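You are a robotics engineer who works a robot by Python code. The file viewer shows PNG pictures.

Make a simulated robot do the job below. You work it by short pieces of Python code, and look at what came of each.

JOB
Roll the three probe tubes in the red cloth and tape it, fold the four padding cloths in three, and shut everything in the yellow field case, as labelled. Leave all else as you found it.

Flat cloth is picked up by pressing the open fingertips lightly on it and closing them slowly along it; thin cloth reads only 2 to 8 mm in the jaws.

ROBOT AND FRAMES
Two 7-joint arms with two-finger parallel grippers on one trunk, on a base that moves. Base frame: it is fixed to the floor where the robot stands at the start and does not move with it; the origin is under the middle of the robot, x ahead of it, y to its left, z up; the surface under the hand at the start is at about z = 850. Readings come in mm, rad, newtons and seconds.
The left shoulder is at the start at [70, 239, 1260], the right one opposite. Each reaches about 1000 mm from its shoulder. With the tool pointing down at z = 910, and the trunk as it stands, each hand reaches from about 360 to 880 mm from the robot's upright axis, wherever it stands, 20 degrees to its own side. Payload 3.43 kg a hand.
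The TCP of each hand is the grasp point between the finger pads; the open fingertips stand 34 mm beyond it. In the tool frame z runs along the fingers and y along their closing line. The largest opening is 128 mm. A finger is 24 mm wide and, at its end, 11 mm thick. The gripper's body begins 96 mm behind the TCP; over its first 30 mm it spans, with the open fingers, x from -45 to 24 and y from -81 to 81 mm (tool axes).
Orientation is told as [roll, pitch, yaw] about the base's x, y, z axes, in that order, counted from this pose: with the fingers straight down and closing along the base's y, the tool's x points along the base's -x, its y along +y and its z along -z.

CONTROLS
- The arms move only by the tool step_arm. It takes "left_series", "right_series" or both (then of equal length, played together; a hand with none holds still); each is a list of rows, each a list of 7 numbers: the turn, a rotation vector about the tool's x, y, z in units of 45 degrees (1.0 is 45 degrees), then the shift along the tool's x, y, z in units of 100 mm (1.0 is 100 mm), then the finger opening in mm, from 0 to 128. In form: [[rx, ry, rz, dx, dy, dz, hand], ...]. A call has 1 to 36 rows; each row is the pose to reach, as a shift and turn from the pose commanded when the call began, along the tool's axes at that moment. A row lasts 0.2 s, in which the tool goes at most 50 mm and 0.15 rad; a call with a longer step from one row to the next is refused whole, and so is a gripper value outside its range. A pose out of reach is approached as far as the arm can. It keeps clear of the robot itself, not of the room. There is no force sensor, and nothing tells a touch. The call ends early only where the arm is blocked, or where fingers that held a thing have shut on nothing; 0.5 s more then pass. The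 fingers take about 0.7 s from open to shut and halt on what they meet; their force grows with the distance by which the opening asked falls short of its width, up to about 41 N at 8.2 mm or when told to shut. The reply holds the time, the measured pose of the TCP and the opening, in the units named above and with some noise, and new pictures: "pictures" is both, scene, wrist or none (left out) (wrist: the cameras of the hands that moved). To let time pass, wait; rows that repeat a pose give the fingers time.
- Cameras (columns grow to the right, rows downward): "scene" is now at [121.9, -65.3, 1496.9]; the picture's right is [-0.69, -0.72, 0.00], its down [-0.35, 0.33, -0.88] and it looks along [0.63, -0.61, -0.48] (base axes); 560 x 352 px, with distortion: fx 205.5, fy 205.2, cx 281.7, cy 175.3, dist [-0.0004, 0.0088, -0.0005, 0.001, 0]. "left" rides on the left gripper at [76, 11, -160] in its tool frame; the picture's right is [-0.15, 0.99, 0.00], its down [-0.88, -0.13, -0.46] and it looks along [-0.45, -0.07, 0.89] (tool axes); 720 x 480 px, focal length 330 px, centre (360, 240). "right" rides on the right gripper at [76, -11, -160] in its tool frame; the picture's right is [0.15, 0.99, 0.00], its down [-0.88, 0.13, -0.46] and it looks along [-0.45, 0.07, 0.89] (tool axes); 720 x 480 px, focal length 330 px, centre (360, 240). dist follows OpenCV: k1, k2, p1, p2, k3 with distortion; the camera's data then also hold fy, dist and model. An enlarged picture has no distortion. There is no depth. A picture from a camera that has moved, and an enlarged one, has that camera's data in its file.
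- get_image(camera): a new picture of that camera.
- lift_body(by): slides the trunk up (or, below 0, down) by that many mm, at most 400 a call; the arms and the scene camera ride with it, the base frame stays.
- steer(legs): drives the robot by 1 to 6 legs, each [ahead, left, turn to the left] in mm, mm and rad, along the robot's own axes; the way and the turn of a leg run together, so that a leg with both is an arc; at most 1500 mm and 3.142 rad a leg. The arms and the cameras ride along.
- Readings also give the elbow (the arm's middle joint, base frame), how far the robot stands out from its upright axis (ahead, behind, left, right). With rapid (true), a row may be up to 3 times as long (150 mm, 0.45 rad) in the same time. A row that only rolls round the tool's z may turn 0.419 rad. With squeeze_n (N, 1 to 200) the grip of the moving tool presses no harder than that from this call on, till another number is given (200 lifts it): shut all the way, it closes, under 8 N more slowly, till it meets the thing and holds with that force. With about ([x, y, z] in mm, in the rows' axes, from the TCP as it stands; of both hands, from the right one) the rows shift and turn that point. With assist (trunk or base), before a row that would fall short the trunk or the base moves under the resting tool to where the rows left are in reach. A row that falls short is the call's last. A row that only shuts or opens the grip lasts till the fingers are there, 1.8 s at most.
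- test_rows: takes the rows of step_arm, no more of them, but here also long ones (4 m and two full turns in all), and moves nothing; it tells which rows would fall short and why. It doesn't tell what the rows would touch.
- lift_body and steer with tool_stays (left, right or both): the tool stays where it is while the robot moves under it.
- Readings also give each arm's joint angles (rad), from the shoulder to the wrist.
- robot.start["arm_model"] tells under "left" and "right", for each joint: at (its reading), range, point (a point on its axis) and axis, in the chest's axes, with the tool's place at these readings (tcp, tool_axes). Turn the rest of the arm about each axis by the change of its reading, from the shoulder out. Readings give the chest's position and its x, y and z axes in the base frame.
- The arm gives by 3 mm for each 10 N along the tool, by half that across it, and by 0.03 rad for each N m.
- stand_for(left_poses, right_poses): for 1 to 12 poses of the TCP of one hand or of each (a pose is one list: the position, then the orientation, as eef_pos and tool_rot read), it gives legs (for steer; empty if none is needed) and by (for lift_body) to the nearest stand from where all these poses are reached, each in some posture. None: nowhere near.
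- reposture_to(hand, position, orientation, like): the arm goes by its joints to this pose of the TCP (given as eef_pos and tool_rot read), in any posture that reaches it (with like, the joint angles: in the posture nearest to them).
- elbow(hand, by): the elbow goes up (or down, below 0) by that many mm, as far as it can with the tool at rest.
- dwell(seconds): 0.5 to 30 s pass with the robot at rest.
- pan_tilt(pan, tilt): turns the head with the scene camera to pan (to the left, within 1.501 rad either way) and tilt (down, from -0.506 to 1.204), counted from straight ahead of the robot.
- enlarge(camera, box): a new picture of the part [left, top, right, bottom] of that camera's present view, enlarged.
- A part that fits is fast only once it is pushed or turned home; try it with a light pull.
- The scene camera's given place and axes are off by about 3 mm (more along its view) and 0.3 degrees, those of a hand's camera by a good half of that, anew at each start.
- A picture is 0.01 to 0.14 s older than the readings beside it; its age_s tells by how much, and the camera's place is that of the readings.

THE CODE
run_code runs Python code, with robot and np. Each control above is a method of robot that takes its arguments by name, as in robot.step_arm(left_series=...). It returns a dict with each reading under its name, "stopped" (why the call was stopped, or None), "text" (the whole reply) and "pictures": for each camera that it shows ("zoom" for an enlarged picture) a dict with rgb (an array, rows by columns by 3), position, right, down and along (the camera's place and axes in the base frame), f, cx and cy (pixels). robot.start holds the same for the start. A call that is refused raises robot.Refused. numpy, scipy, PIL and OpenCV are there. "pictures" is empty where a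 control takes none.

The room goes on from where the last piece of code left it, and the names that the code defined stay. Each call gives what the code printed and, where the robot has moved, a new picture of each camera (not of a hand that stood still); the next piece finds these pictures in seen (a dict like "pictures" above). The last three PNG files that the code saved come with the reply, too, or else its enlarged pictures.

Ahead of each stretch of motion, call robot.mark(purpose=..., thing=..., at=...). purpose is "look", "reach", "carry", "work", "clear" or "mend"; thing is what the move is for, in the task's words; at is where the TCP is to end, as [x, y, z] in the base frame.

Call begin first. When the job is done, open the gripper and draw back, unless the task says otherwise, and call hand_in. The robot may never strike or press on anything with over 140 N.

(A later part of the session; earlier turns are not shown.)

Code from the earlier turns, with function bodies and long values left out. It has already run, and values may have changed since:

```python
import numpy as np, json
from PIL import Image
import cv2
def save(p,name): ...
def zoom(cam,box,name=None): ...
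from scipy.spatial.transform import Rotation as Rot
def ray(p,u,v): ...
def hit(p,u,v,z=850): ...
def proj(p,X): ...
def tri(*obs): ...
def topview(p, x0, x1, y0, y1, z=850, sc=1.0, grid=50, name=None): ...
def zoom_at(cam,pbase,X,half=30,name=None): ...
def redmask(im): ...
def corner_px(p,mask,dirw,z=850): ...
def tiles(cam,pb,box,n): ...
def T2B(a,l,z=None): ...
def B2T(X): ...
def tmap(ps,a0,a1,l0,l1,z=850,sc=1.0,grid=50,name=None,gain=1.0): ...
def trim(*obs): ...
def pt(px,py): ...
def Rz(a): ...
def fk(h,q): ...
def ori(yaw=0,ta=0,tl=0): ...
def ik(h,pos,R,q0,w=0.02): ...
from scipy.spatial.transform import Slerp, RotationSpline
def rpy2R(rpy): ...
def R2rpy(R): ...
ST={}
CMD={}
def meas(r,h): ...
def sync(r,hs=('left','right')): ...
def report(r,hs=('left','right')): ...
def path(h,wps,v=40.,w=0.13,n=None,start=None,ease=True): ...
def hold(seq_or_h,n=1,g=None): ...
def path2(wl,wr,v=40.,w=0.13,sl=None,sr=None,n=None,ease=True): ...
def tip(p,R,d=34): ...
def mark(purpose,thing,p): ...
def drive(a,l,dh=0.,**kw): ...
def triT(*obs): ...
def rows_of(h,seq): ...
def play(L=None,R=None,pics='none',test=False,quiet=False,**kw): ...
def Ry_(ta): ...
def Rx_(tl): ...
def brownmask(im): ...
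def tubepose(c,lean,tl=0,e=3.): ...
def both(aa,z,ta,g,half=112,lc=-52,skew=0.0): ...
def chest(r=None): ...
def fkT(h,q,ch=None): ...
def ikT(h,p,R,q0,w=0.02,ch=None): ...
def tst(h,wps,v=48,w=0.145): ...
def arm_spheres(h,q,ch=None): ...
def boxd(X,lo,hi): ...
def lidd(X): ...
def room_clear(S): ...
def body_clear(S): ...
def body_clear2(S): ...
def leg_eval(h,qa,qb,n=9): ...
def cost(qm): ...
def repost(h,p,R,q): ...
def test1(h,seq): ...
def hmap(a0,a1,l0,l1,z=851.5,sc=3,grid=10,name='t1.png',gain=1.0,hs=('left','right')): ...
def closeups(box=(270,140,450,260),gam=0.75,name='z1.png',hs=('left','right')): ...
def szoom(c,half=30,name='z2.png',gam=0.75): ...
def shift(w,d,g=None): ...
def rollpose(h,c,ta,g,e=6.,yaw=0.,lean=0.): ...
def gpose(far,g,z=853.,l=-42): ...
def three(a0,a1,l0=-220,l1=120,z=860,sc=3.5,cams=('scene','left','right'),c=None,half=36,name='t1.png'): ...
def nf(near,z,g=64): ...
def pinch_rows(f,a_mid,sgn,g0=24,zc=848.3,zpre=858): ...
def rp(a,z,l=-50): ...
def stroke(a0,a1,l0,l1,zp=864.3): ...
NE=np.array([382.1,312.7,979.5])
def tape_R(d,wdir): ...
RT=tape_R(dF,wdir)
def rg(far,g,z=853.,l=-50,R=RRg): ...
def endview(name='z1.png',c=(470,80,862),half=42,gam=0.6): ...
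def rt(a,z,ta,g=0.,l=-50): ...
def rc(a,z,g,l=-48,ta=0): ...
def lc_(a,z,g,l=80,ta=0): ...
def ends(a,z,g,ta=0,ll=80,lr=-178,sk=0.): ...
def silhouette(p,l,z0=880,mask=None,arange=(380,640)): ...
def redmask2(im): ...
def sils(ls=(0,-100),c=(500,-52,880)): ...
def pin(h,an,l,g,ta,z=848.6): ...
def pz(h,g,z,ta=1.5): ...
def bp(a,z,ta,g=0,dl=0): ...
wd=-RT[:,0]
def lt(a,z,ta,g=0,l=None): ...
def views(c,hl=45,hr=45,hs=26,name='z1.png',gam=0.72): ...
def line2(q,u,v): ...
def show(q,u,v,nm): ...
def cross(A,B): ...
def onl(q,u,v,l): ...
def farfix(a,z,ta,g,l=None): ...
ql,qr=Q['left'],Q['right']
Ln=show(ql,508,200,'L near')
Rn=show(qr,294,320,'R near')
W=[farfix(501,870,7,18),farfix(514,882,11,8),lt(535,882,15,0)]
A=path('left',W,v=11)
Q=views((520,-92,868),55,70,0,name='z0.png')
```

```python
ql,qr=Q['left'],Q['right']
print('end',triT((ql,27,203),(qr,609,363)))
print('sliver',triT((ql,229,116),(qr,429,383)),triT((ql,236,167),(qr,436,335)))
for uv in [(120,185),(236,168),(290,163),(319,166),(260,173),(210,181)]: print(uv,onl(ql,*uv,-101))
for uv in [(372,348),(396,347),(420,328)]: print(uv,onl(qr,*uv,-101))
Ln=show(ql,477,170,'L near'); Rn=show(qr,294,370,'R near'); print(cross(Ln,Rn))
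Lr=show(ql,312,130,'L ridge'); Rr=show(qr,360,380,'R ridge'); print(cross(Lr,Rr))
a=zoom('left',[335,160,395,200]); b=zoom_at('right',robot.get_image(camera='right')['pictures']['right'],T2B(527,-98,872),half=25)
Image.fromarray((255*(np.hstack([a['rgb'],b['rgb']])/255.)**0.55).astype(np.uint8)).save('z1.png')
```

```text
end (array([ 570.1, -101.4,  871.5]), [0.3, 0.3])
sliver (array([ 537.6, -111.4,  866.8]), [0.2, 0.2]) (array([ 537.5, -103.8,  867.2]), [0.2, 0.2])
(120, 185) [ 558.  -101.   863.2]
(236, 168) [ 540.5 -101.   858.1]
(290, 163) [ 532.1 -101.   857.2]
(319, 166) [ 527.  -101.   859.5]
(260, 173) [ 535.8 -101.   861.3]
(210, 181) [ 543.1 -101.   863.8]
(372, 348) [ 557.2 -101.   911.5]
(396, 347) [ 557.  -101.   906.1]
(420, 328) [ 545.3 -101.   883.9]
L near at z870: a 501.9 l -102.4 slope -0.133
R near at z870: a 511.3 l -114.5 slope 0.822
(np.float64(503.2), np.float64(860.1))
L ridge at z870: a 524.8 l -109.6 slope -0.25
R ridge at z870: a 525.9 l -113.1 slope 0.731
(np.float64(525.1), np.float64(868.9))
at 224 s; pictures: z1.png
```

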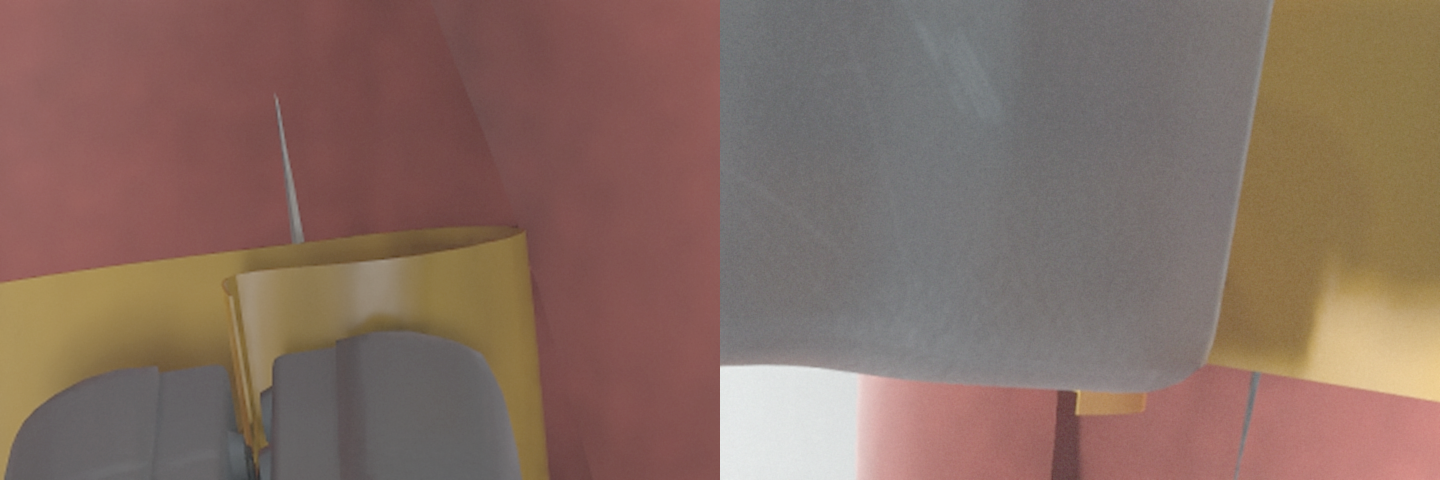

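```python
mark('mend','tape strip on the roll',farfix(509,856,6,22)[0])
W=[lt(526,886,14),lt(515,882,12),lt(509,872,9),lt(509,866,8)]
A=path('left',W,v=7)
A+=[farfix(509.5,866,7,7),farfix(509.5,866,6,15),farfix(509.5,865,5,22)]
A+=path('left',[farfix(509,855,5,22)],v=4,start=A[-1]); A+=[A[-1]]*2
play(A)
Q=views((520,-92,862),50,70,0,name='z0.png')
```

```text
t 226.9 stopped None | base [-88.34 -54.12] 0.005 chest z 1185.4
  left T [496.46 -90.74 897.9 ] err [ 1.38 -0.74  9.99] rot err 0.019 grip 22.4 elbow [ 409.  240. 1173.] q [ 1.55  0.2  -1.68  1.69 -1.71  1.45 -0.06]
at 227 s; pictures: scene, left, z0_left.png, z0_right.png
```

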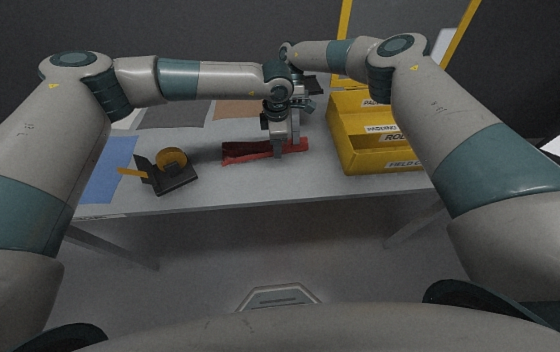

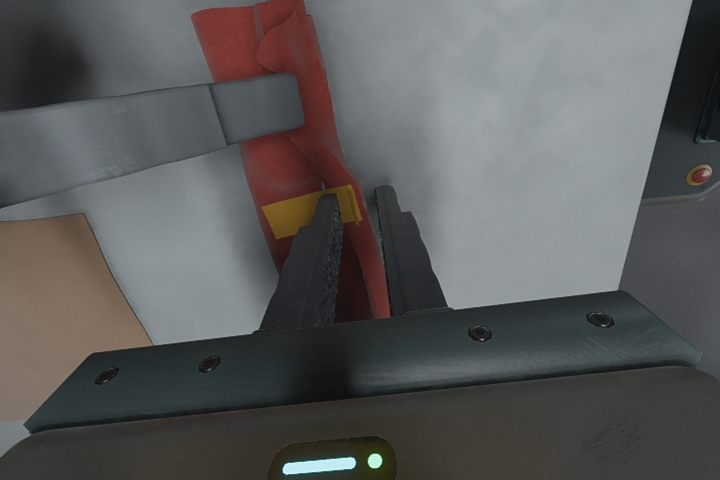

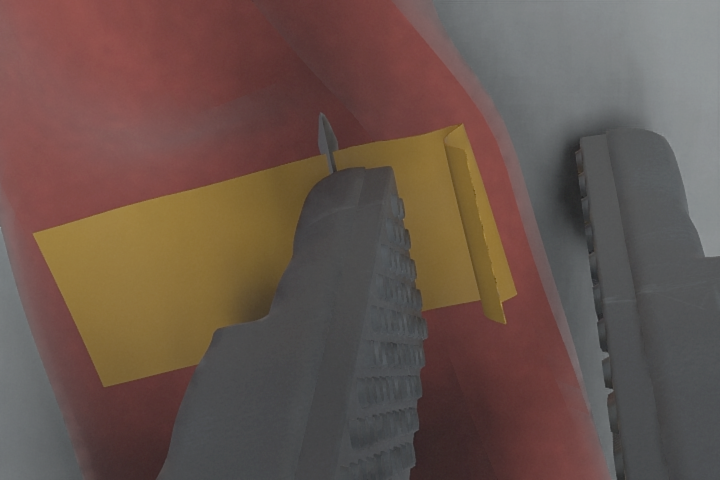

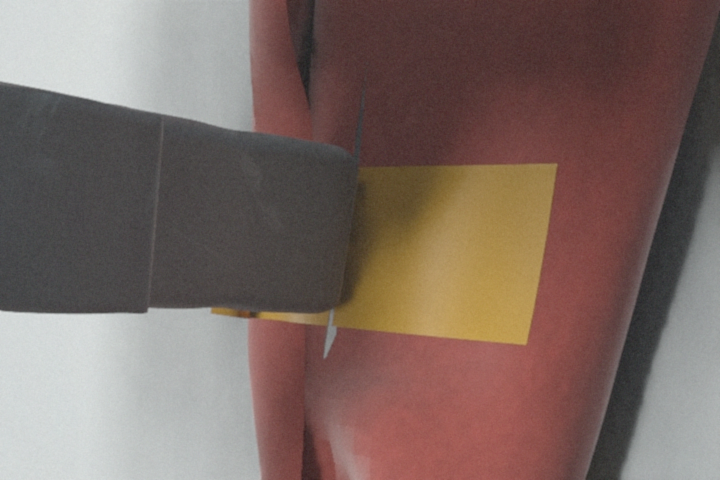

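```python
A=path('left',[farfix(509,868,5,22),farfix(508,888,8,24)],v=9)
play(A)
Q=views((520,-92,865),50,70,0,name='z0.png')
```

```text
t 228.2 stopped None | base [-88.31 -54.22] 0.005 chest z 1185.0
  left T [492.37 -90.24 919.4 ] err [ 0.98 -0.24 -0.6 ] rot err 0.006 grip 22.1 elbow [ 409.  245. 1188.] q [ 1.58  0.21 -1.67  1.75 -1.72  1.47 -0.02]
at 228 s; pictures: scene, left, z0_left.png, z0_right.png
```

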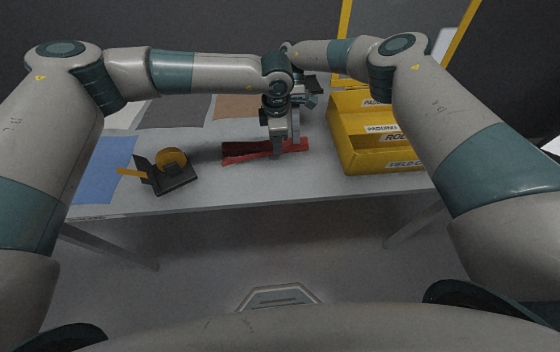

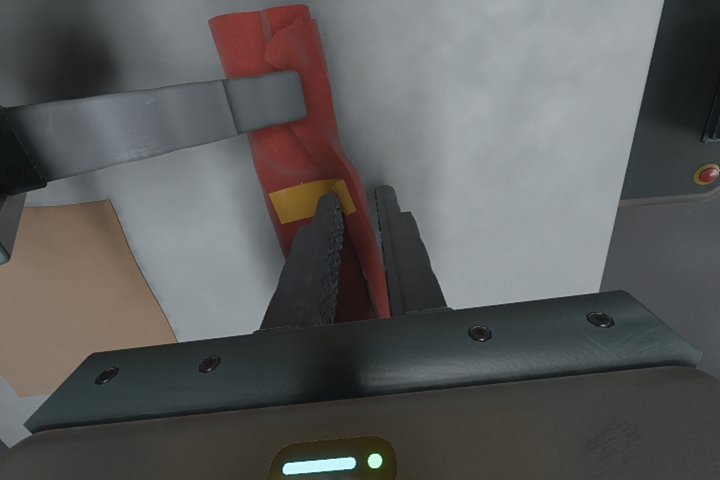

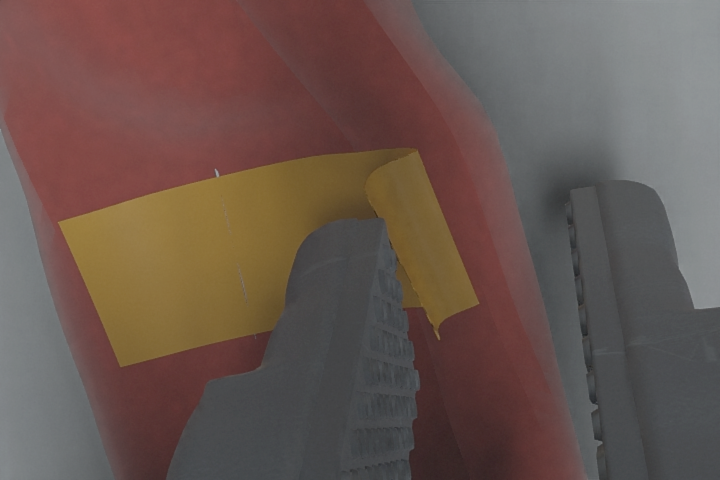

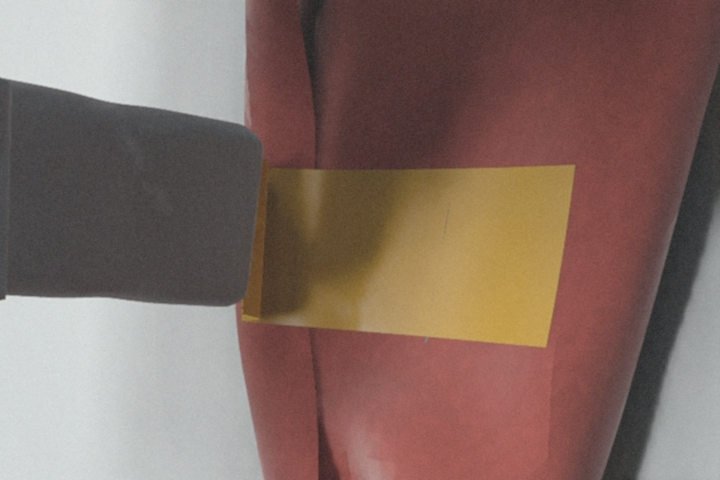

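```python
ql,qr=Q['left'],Q['right']
print('end',triT((ql,58,222),(qr,547,347)),triT((ql,121,366),(qr,575,165)))
print('tube edge',triT((ql,216,171),(qr,426,342)))
print('kink',triT((ql,416,150),(qr,259,321)))
print('tab?',triT((ql,368,183),(qr,243,319)),triT((ql,439,340),(qr,264,160)), triT((ql,479,303),(qr,269,168)))
Ln=show(ql,492,130,'L near'); Rn=show(qr,238,335,'R near'); print(cross(Ln,Rn))
Lr=show(ql,345,135,'L ridge'); Rr=show(qr,312,345,'R ridge'); print(cross(Lr,Rr))
a=zoom('left',[310,165,385,215]); b=zoom_at('right',robot.get_image(camera='right')['pictures']['right'],T2B(512,-92,870),half=32)
Image.fromarray((255*(np.hstack([a['rgb'],b['rgb']])/255.)**0.55).astype(np.uint8)).save('z1.png')
```

```text
end (array([ 561.6, -100.9,  871.6]), [0.2, 0.2]) (array([558.8, -77.2, 870.1]), [0.2, 0.2])
tube edge (array([ 538.1, -104.8,  867.4]), [0.2, 0.2])
kink (array([ 507.5, -107. ,  873.6]), [0.1, 0.1])
tab? (array([ 512.3, -105.9,  883.1]), [0.0, 0.0]) (array([508. , -81.8, 878. ]), [0.8, 0.8]) (array([503. , -83.3, 870.6]), [0.3, 0.3])
L near at z870: a 497.5 l -107.6 slope -0.182
R near at z870: a 499.9 l -110.9 slope 0.894
(np.float64(497.9), np.float64(867.7))
L ridge at z870: a 517.8 l -109.0 slope -0.28
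R ridge at z870: a 517.0 l -109.3 slope 0.787
(np.float64(517.6), np.float64(870.8))
at 228 s; pictures: z1.png
```

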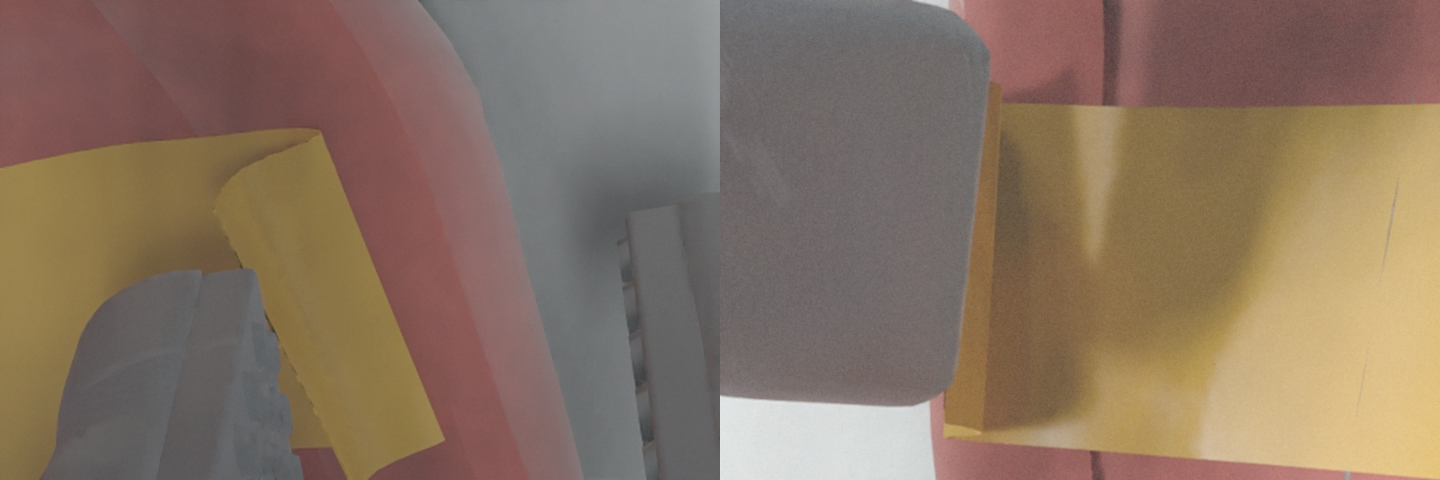

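```python
LT1=-94
mark('mend','tape strip on the roll',farfix(499,858,5,24)[0])
W=[farfix(515.5,888,6,24),farfix(515.5,874.5,5,24),farfix(503,872.5,5,24),farfix(498,868,5,24),farfix(497,858,5,24)]
A=path('left',W,v=6); A+=[A[-1]]
play(A)
Q=views((510,-92,862),45,65,0,name='z0.png')
```

```text
t 230.6 stopped None | base [-88.34 -54.12] 0.005 chest z 1182.8
  left T [482.79 -94.22 891.4 ] err [ 0.71 -0.22  0.58] rot err 0.007 grip 22.1 elbow [ 410.  238. 1173.] q [ 1.56  0.19 -1.7   1.72 -1.7   1.44 -0.03]
at 231 s; pictures: scene, left, z0_left.png, z0_right.png
```

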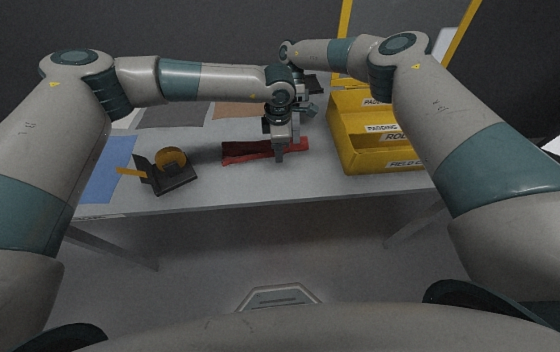

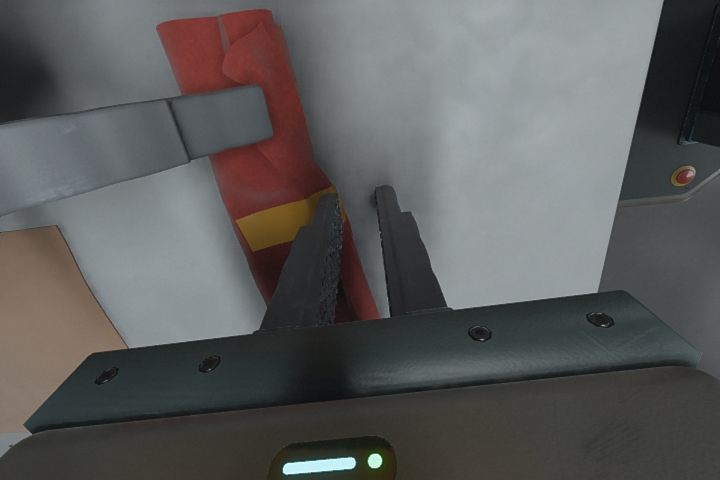

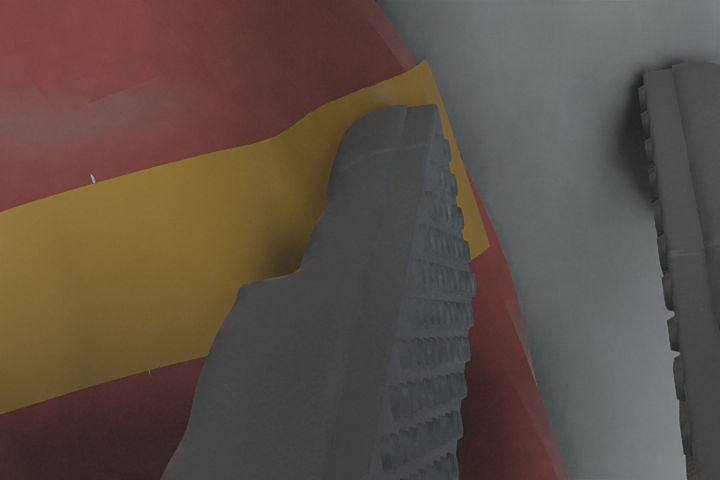

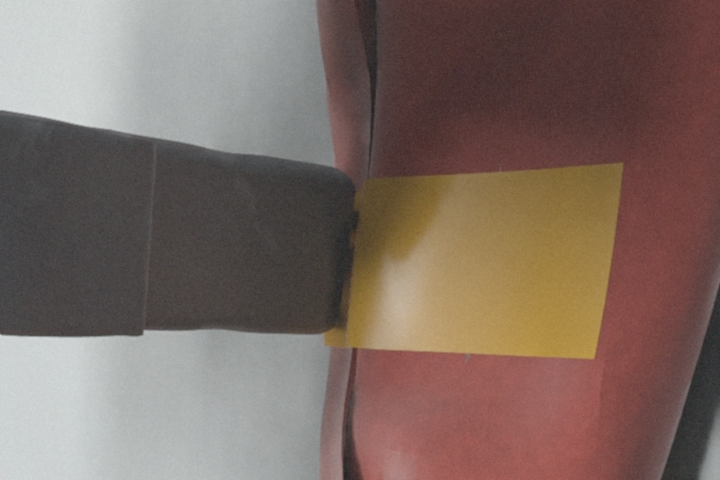

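```python
A=[farfix(497.5,856,4.5,24)]*3
play(A)
A=path('left',[farfix(497.5,868,5,24),farfix(494,895,10,24)],v=10)
play(A)
Q=views((520,-92,865),50,65,0,name='z0.png')
```

```text
t 231.4 stopped None | base [-88.34 -54.12] 0.005 chest z 1182.8
  left T [483.22 -94.62 889.7 ] err [ 0.35 -0.62  0.75] rot err 0.006 grip 22.1 elbow [ 410.  237. 1171.] q [ 1.55  0.19 -1.7   1.71 -1.69  1.44 -0.04]
t 232.8 stopped None | base [-88.31 -54.22] 0.005 chest z 1182.8
  left T [477.18 -94.58 926.3 ] err [ 0.9  -0.58 -0.1 ] rot err 0.006 grip 22.1 elbow [ 408.  241. 1198.] q [ 1.61  0.2  -1.68  1.81 -1.73  1.47  0.05]
at 233 s; pictures: scene, left, z0_left.png, z0_right.png
```

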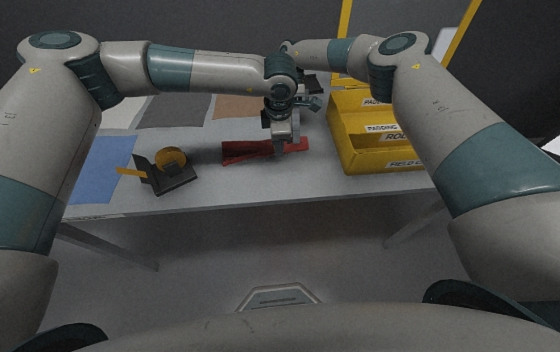

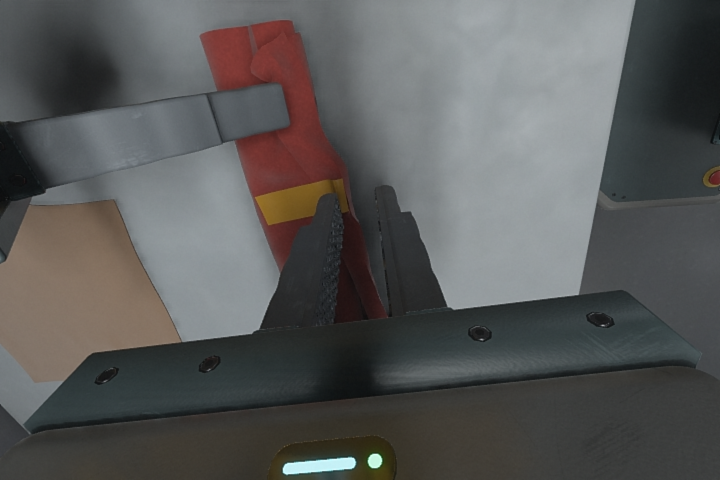

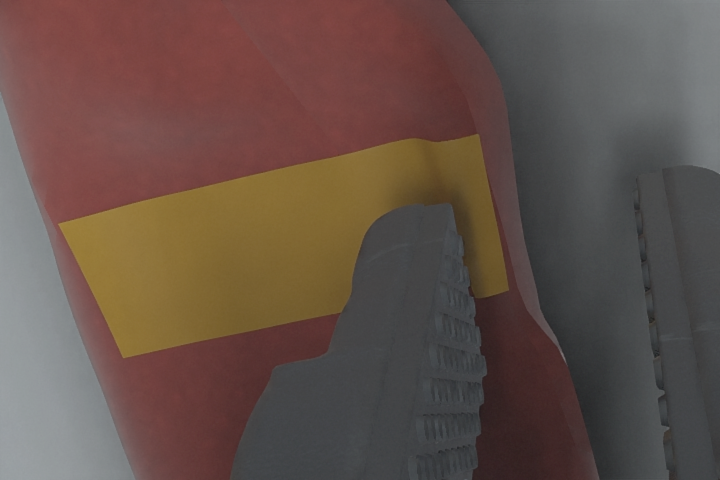

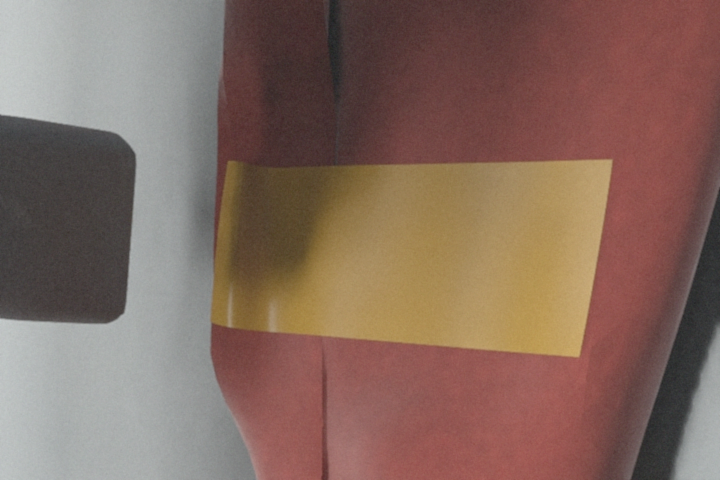

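```python
LT1=-90
mark('work','tape strip on the roll',lt(550,868,15)[0])
A=path('left',[lt(525,890,14,0),lt(549,880,15,0),lt(550,867.5,15,0)],v=12); A+=[A[-1]]
print([round(x[2]) for x in A])
play(A)
# left: on to the near strip; right: let go
preN=(NE+RT@np.array([0,1.2,-81.]),RT,26)
R0=CMD['left'][1]; sl=Slerp([0,1],Rot.from_matrix([R0,RT]))
Wp=[lt(545,895,16,0),(np.array([500,-10,1000.]),sl(0.2).as_matrix(),8),(np.array([450,170,1075.]),sl(0.6).as_matrix(),20),(np.array([385,300,1075.]),sl(0.92).as_matrix(),26),preN]
A=path('left',Wp,v=42,w=0.13)
q=ST['r']['left_joint angles']
for p,R,g in A[1::2]+A[-1:]:
    q,ep,er,pts=ikT('left',p,R,q); print(p.round(0),(p+34*R[:,2]).round(0),q.round(2),round(ep,1),round(er,3))
Rp0,Rr0,_=CMD['right']; nrm=np.array([-np.cos(np.radians(40)),0,np.sin(np.radians(40))])
rel=[(Rp0+nrm*g/2,Rr0,g) for g in (7,14,20)]
back=path('right',[(Rp0+nrm*12-Rr0[:,2]*20,Rr0,24),rc(512,925,26,-110,-20)],v=18,w=0.1,start=rel[-1])
B=[tuple(CMD['right'])]*4+rel+back
print(len(A),len(B))
t=play(A,B,test=True)
```

```text
[22, 16, 9, 1, 0, 0, 0, 0, 0]
t 234.9 stopped None | base [-88.34 -54.12] 0.005 chest z 1182.9
  left T [542.  -89.6 901.6] err [0.8  0.4  1.26] rot err 0.005 grip 0.0 elbow [ 409.  238. 1182.] q [ 1.58  0.2  -1.72  1.67 -1.84  1.4  -0.06]
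[532. -87. 940.] [541. -88. 907.] [ 1.63  0.21 -1.69  1.72 -1.82  1.43 -0.06] 0.0 0.0
[504. -20. 994.] [514. -23. 962.] [ 1.7   0.43 -1.64  1.97 -1.79  1.41 -0.19] 0.0 0.0
[ 482.   53. 1037.] [ 494.   46. 1006.] [ 1.75  0.67 -1.58  2.14 -1.74  1.35 -0.43] 0.0 0.0
[ 462.  132. 1070.] [ 474.  122. 1040.] [ 1.77  0.93 -1.52  2.22 -1.63  1.28 -0.79] 0.0 0.0
[ 432.  210. 1075.] [ 444.  197. 1046.] [ 1.74  1.21 -1.48  2.26 -1.49  1.19 -1.24] 0.0 0.0
[ 391.  288. 1075.] [ 402.  271. 1047.] [ 1.72  1.47 -1.46  2.22 -1.26  1.15 -1.77] 0.0 0.0
[ 362.  349. 1049.] [ 372.  331. 1022.] [ 1.68  1.63 -1.52  2.15 -1.13  1.15 -2.17] 0.0 0.0
[ 358.  358. 1042.] [ 368.  339. 1016.] [ 1.67  1.65 -1.53  2.14 -1.11  1.15 -2.22] 0.0 0.0
15 13
15 rows: every row is in reach
at 235 s; pictures: scene, left
```

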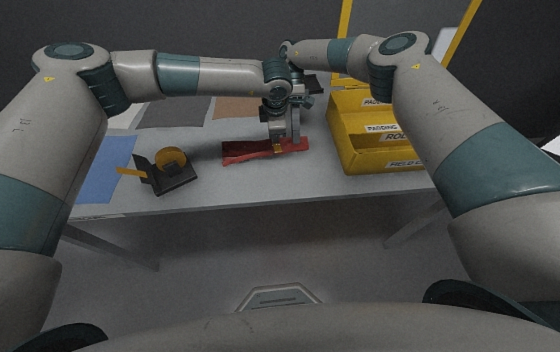

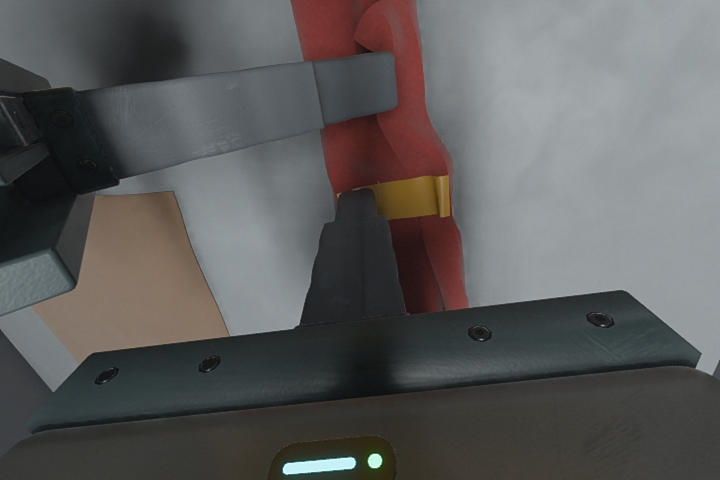

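```python
Q=views((505,-92,865),28,36,14,name='z0.png',gam=0.6)
```

```text
at 235 s; pictures: z0_left.png, z0_right.png, z0_scene.png
```

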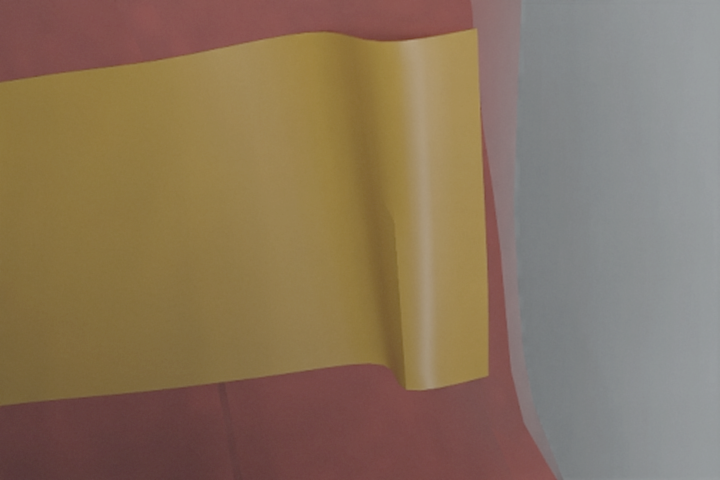

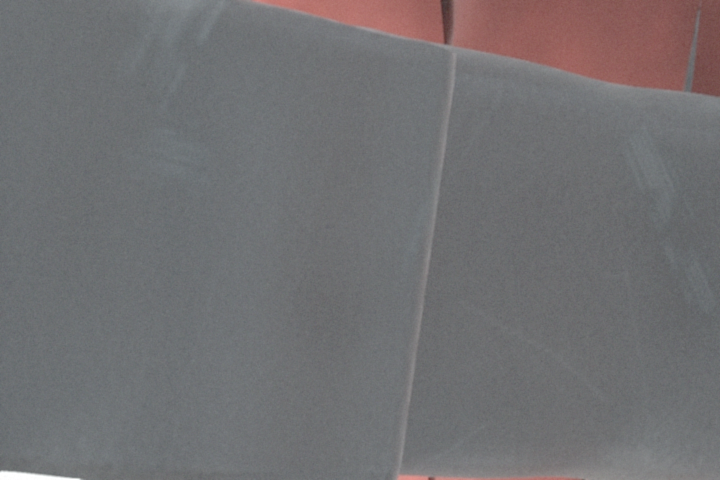

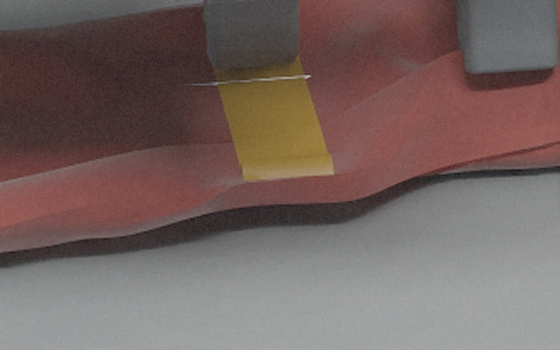

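```python
mark('reach','second tape strip',preN[0])
play(A,B)
P=three(450,610,l0=-230,l1=130,z=865,sc=3,cams=('scene','right'))
q=endview('z2.png',c=(525,-20,865),half=62)
```

```text
t 239.2 stopped None | base [-88.34 -54.12] 0.005 chest z 1186.0
  left T [ 357.64  357.06 1042.  ] err [-0.62 -0.72 -0.44] rot err 0.009 grip 26.9 elbow [ -25.  615. 1190.] q [ 1.59  1.66 -1.46  2.16 -1.11  1.13 -2.22]
  right T [ 524.15 -109.77  956.4 ] err [ 0.52  0.23 -0.55] rot err 0.003 grip 24.3 elbow [ 400. -369. 1268.] q [ 1.8   0.25 -1.99  1.34 -0.97  1.48 -0.62]
scene [  41.18  -58.65 1386.4 ]
right [ 567.77  -33.05 1110.4 ]
at 239 s; pictures: scene, right, left, t1.png, z2.png
```

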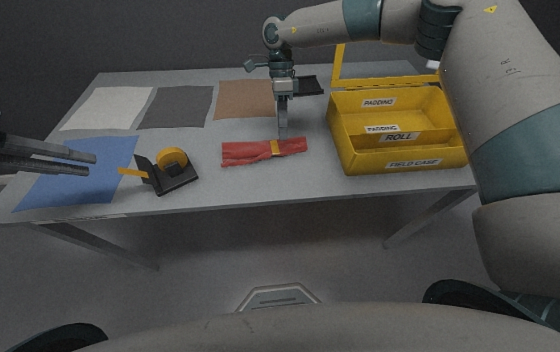

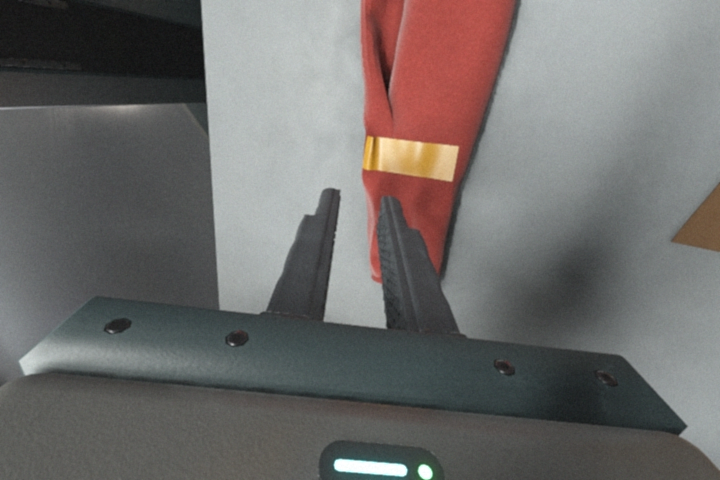

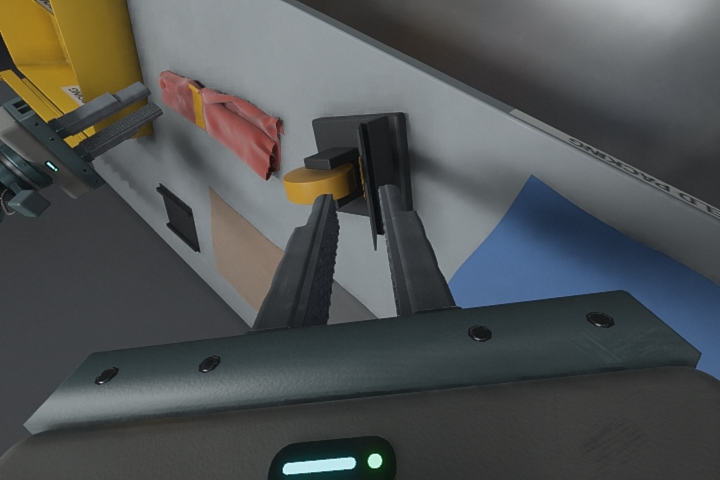

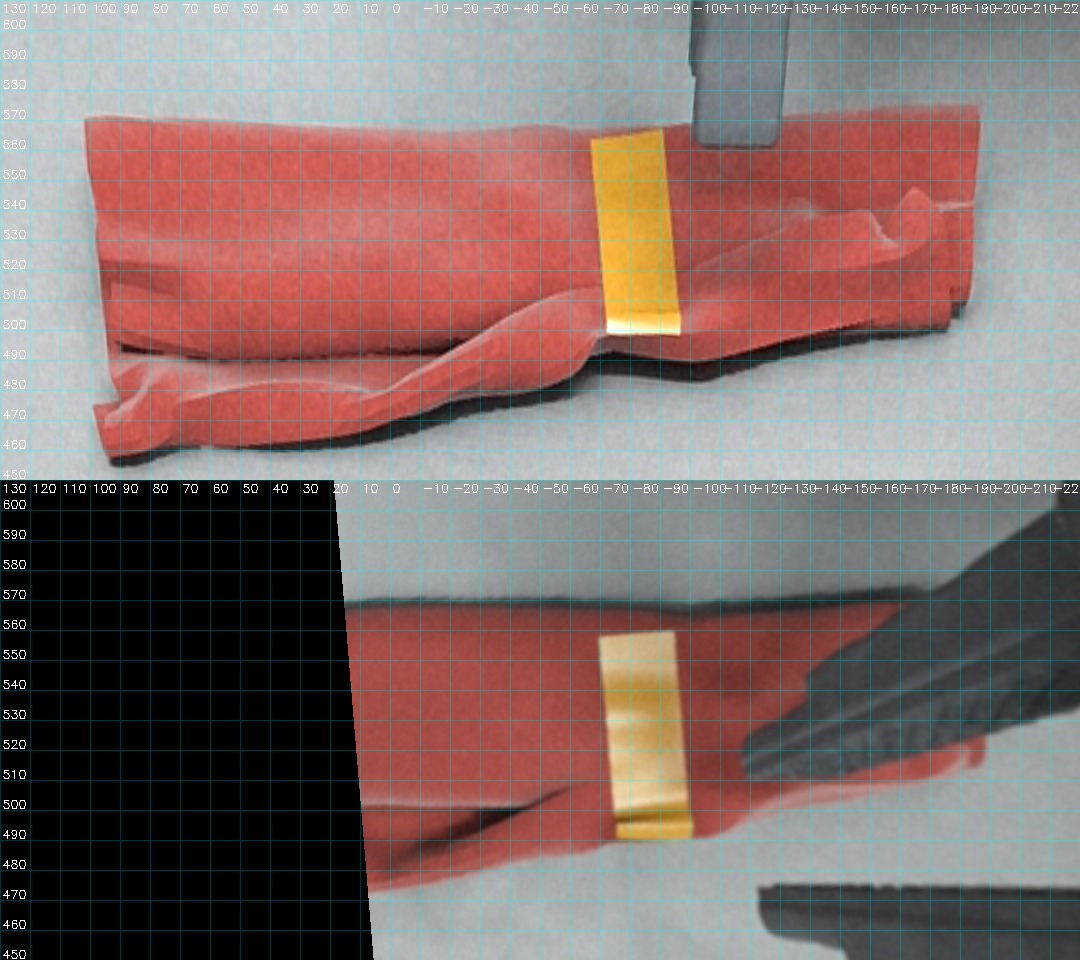

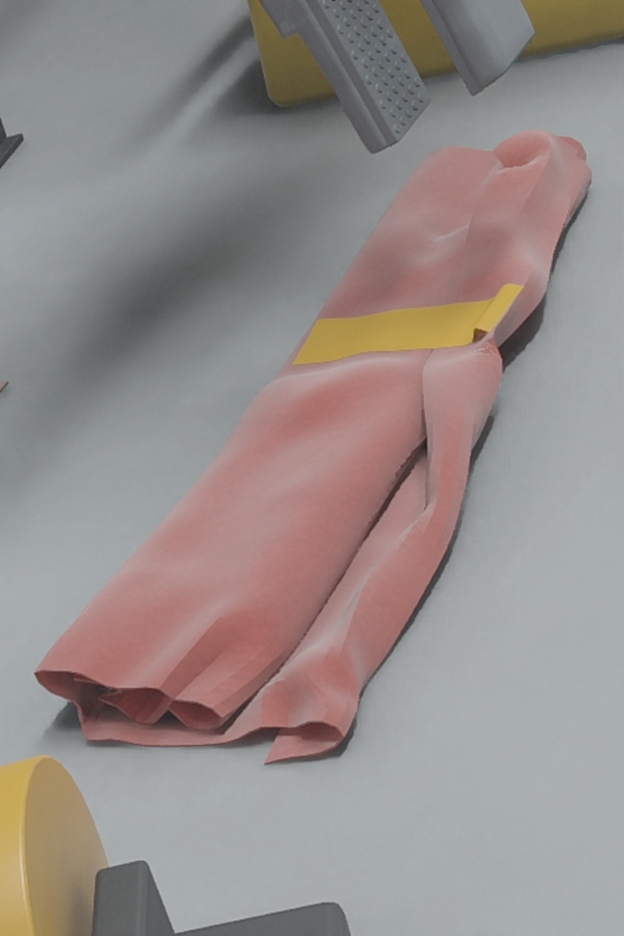

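```python
ps=robot.get_image(camera='scene')['pictures']['scene']; qs=zoom_at('scene',ps,T2B(400,300,970),half=22)
im=(255*(qs['rgb']/255.)**0.7).astype(np.uint8).copy()
for X in (NE+12*wd,NE-12*wd):
    u,v=proj(qs,T2B(*X))[0]; cv2.circle(im,(int(u),int(v)),4,(0,255,0),1)
ql=zoom('left',[330,125,420,205]); im2=(255*(ql['rgb']/255.)**0.7).astype(np.uint8).copy()
for X in (NE+12*wd,NE-12*wd):
    u,v=proj(ql,T2B(*X))[0]; cv2.circle(im2,(int(u),int(v)),4,(0,255,0),1)
Image.fromarray(np.hstack([cv2.resize(x,(int(x.shape[1]*480/x.shape[0]),480)) for x in (im2,im)])).save('z1.png')
pr=robot.get_image(camera='right')['pictures']['right']
q1=zoom_at('right',pr,T2B(495,-35,868),half=45); q2=zoom_at('scene',ps,T2B(495,-25,868),half=16); q3=zoom_at('left',robot.get_image(camera='left')['pictures']['left'],T2B(495,-25,868),half=28)
Image.fromarray((255*(np.hstack([q1['rgb'],q3['rgb']])/255.)**0.7).astype(np.uint8)).save('z2.png'); Image.fromarray((255*(q2['rgb']/255.)**0.7).astype(np.uint8)).save('z3.png')
```

```text
at 239 s; pictures: z1.png, z2.png, z3.png
```

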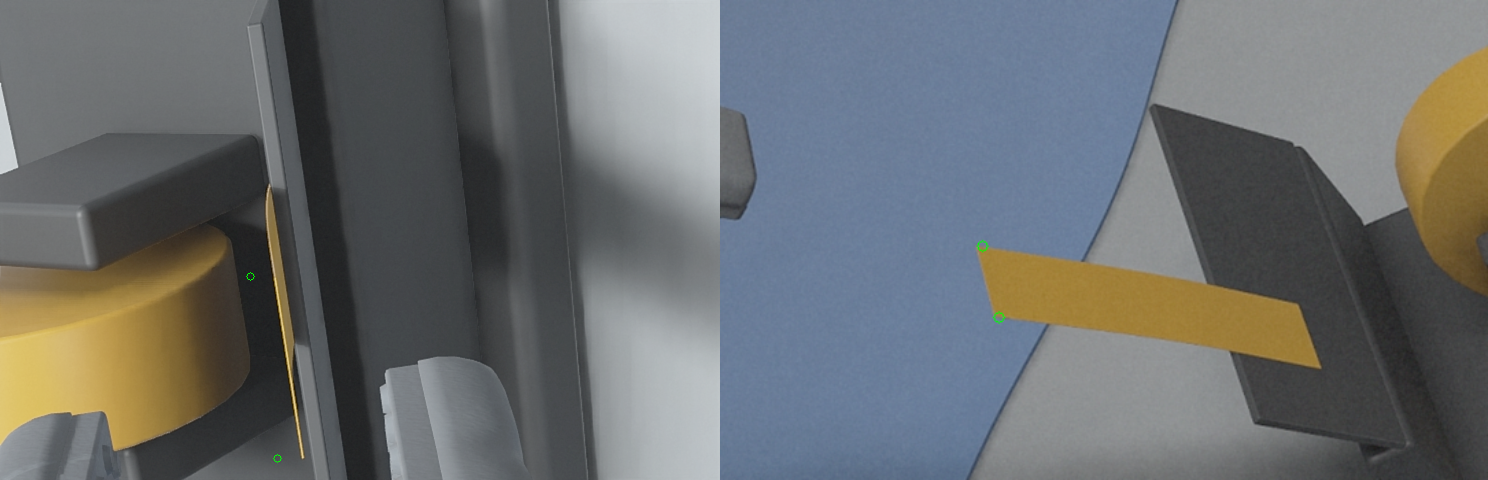

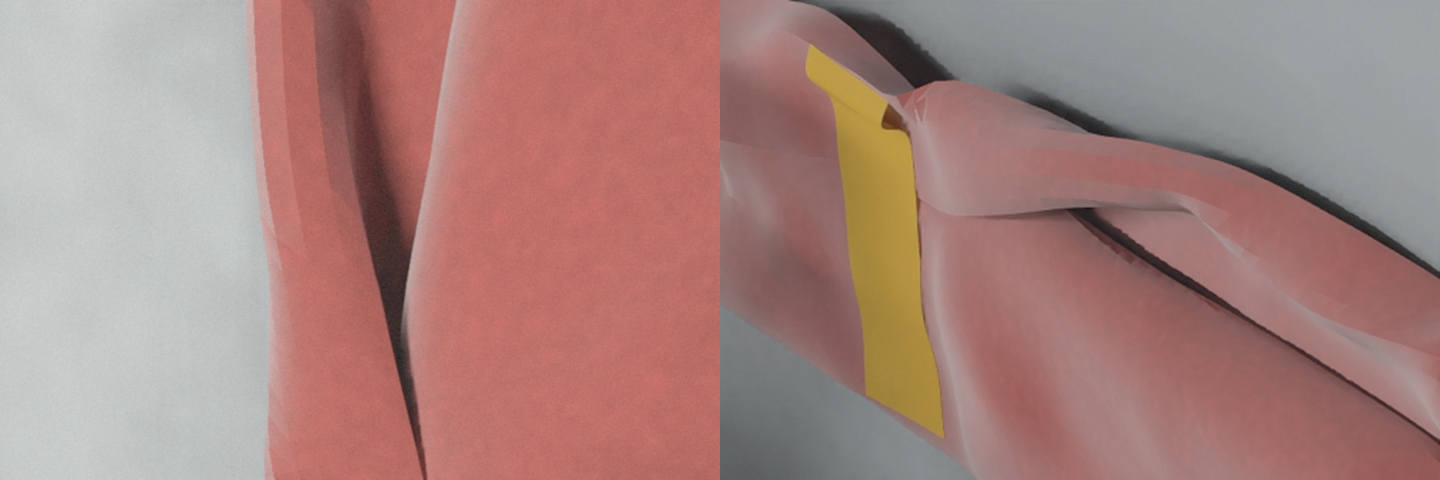

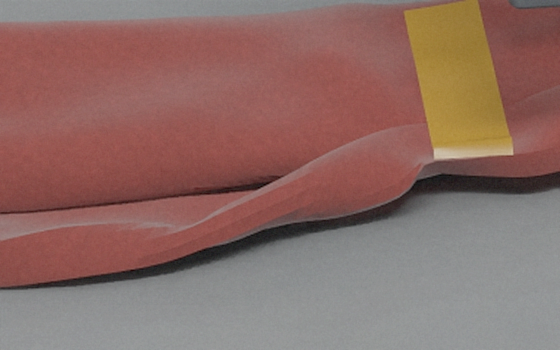

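```python
for v in (60,140,200):
    show(q1,{60:251,140:256,200:261}[v],v,'R near sil'); show(q1,{60:335,140:345,200:360}[v],v,'R ridge'); show(q1,{60:446,140:433,200:421}[v],v,'R lip')
for u,vt,vb in ((200,221,257),(240,198,241),(280,178,228)):
    show(q2,u,vt,'S ridge'); show(q2,u,vb,'S bottom')
```

```text
R near sil at z870: a 477.8 l -17.0 slope 0.374
R ridge at z870: a 488.8 l -15.8 slope 0.328
R lip at z870: a 502.9 l -14.1 slope 0.27
R near sil at z870: a 479.9 l -25.7 slope 0.366
R ridge at z870: a 491.7 l -24.2 slope 0.317
R lip at z870: a 502.9 l -22.7 slope 0.27
R near sil at z870: a 481.6 l -32.3 slope 0.358
R ridge at z870: a 494.8 l -30.5 slope 0.304
R lip at z870: a 502.7 l -29.4 slope 0.271
S ridge at z870: a 477.1 l -0.9 slope -0.844
S bottom at z870: a 463.4 l -0.8 slope -0.818
S ridge at z870: a 485.0 l -12.9 slope -0.859
S bottom at z870: a 468.3 l -12.6 slope -0.827
S ridge at z870: a 491.8 l -25.1 slope -0.873
S bottom at z870: a 472.2 l -24.5 slope -0.835
at 239 s; pictures: none, as the robot has not moved
```

```python
LH=-20
GN=NE+RT@np.array([0,1.8,10-34.])
A=path('left',[(GN-RT[:,2]*15,RT,22),(GN,RT,18)],v=14)+[(GN,RT,10),(GN,RT,0),(GN,RT,0)]
B=path('right',[rc(490,895,26,-40,-4),rc(483,875,26,LH,2),rc(483,856.5,26,LH,2)],v=20,w=0.12)
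B+=[rc(484,856.5,20,LH,2),rc(485.5,856.5,13,LH,2),rc(487,857,6,LH,2),rc(488,857,0,LH,2),rc(488,857,0,LH,2)]
print(len(A),len(B))
mark('reach','red cloth flap and second tape strip',B[-1][0])
play(A,B)
closeups(box=(290,120,440,220))
szoom((500,-20,865),half=26)
```

```text
8 13
t 242.2 stopped None | base [-88.34 -54.12] 0.005 chest z 1185.0
  left T [373.65 326.48 997.  ] err [-0.86 -0.58 -0.26] rot err 0.009 grip 0.6 elbow [   5.  614. 1186.] q [ 1.51  1.59 -1.52  2.19 -1.22  0.99 -2.17]
  right T [487.47 -19.88 891.  ] err [0.66 0.12 0.02] rot err 0.006 grip 1.9 elbow [ 401. -310. 1288.] q [ 1.85  0.11 -2.11  1.68 -1.35  1.05 -0.12]
at 242 s; pictures: scene, right, left, z1.png, z2.png
```

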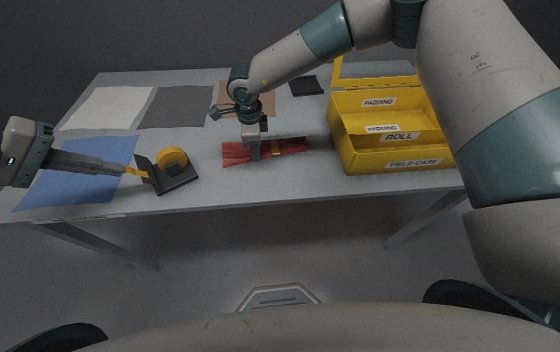

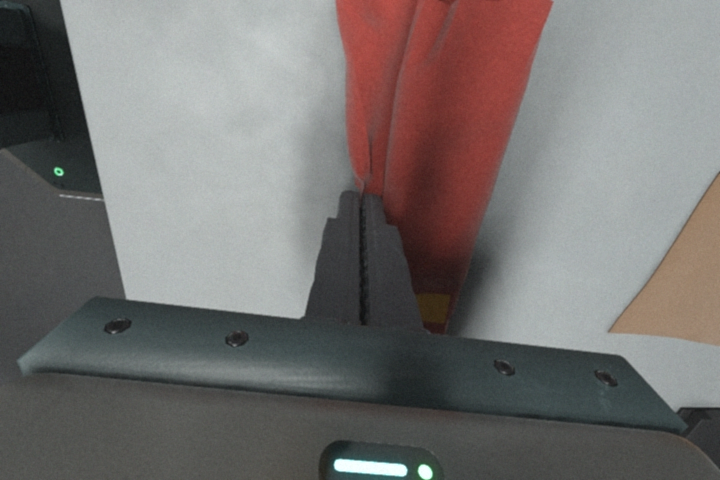

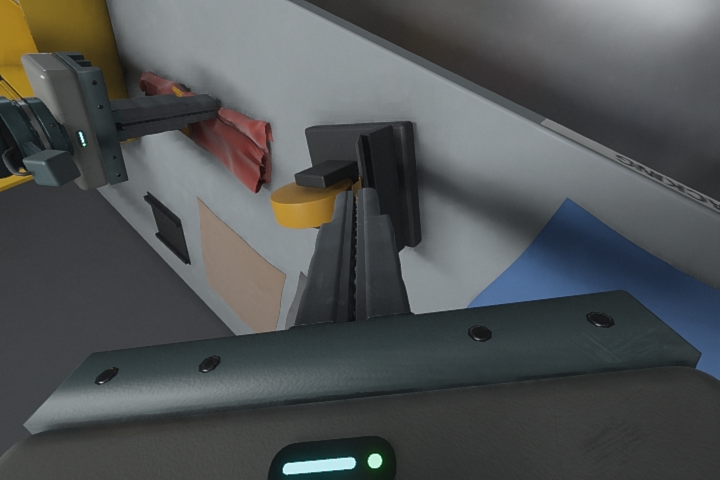

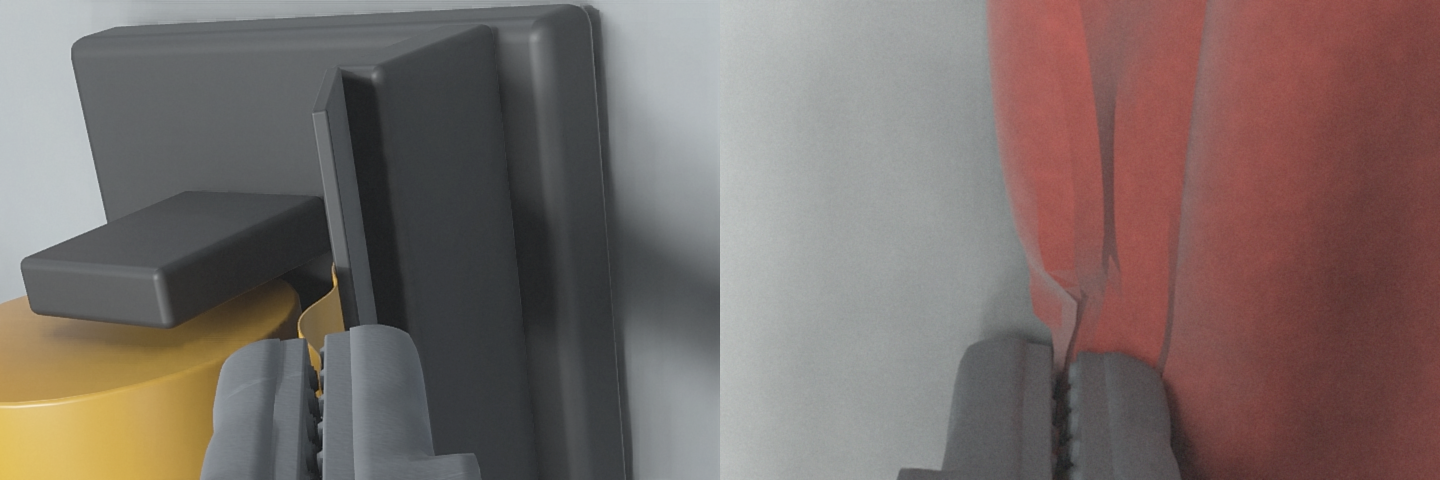

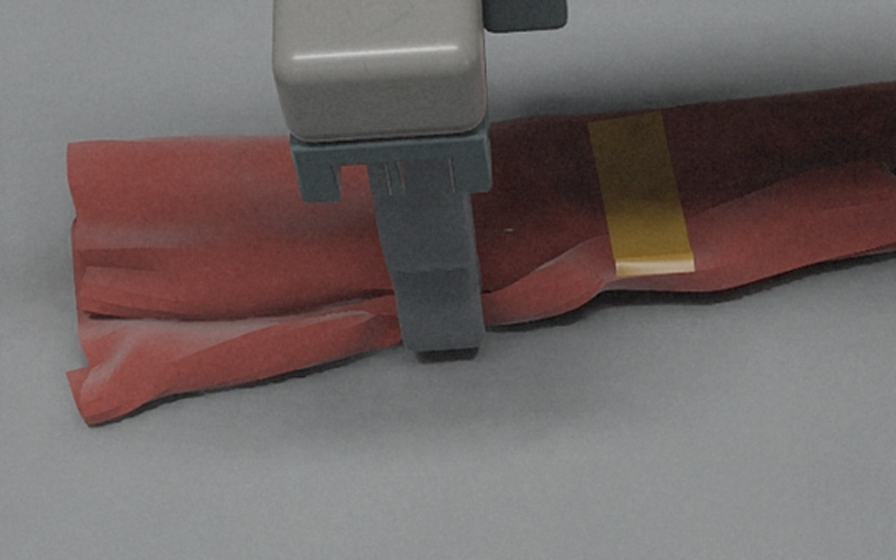

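```python
A=path('left',[(GN+RT@np.array(d,float),RT,0) for d in [(0,-14,3),(0,-29,13),(0,-44,18),(0,-62,14)]],v=8)
for tf,af in ((-38,531),(-35,530),(-32,529),(-28,528)):
    B=path('right',[rc(490,868,0,LH,-3),rc(499,880,0,LH,-12),rc(514,882,0,LH,-24),rc(af,875,0,LH,tf)],v=8,w=0.09)
    t=play(A,B,test=True)
    if 'every row' in t['text']: break
print(tf,af)
if 'every row' in t['text']:
    mark('work','red cloth flap and second tape strip',B[-1][0]); play(A,B)
    szoom((520,-20,865),half=26); q=endview('z1.png',c=(525,0,865),half=62)
```

```text
11 rows: every row is in reach
-38 531
t 245.2 stopped None | base [-88.34 -54.12] 0.005 chest z 1185.5
  left T [ 401.48  275.97 1024.3 ] err [ 0.22 -0.3  -0.26] rot err 0.009 grip 0.6 elbow [  60.  608. 1191.] q [ 1.62  1.46 -1.54  2.21 -1.28  1.   -1.97]
  right T [555.08 -18.48 900.7 ] err [ 3.15  1.52 -1.09] rot err 0.001 grip 1.6 elbow [ 387. -151. 1135.] q [ 1.47 -0.26 -1.88  0.23 -1.    1.99 -1.04]
at 245 s; pictures: scene, right, left, z2.png, z1.png
```

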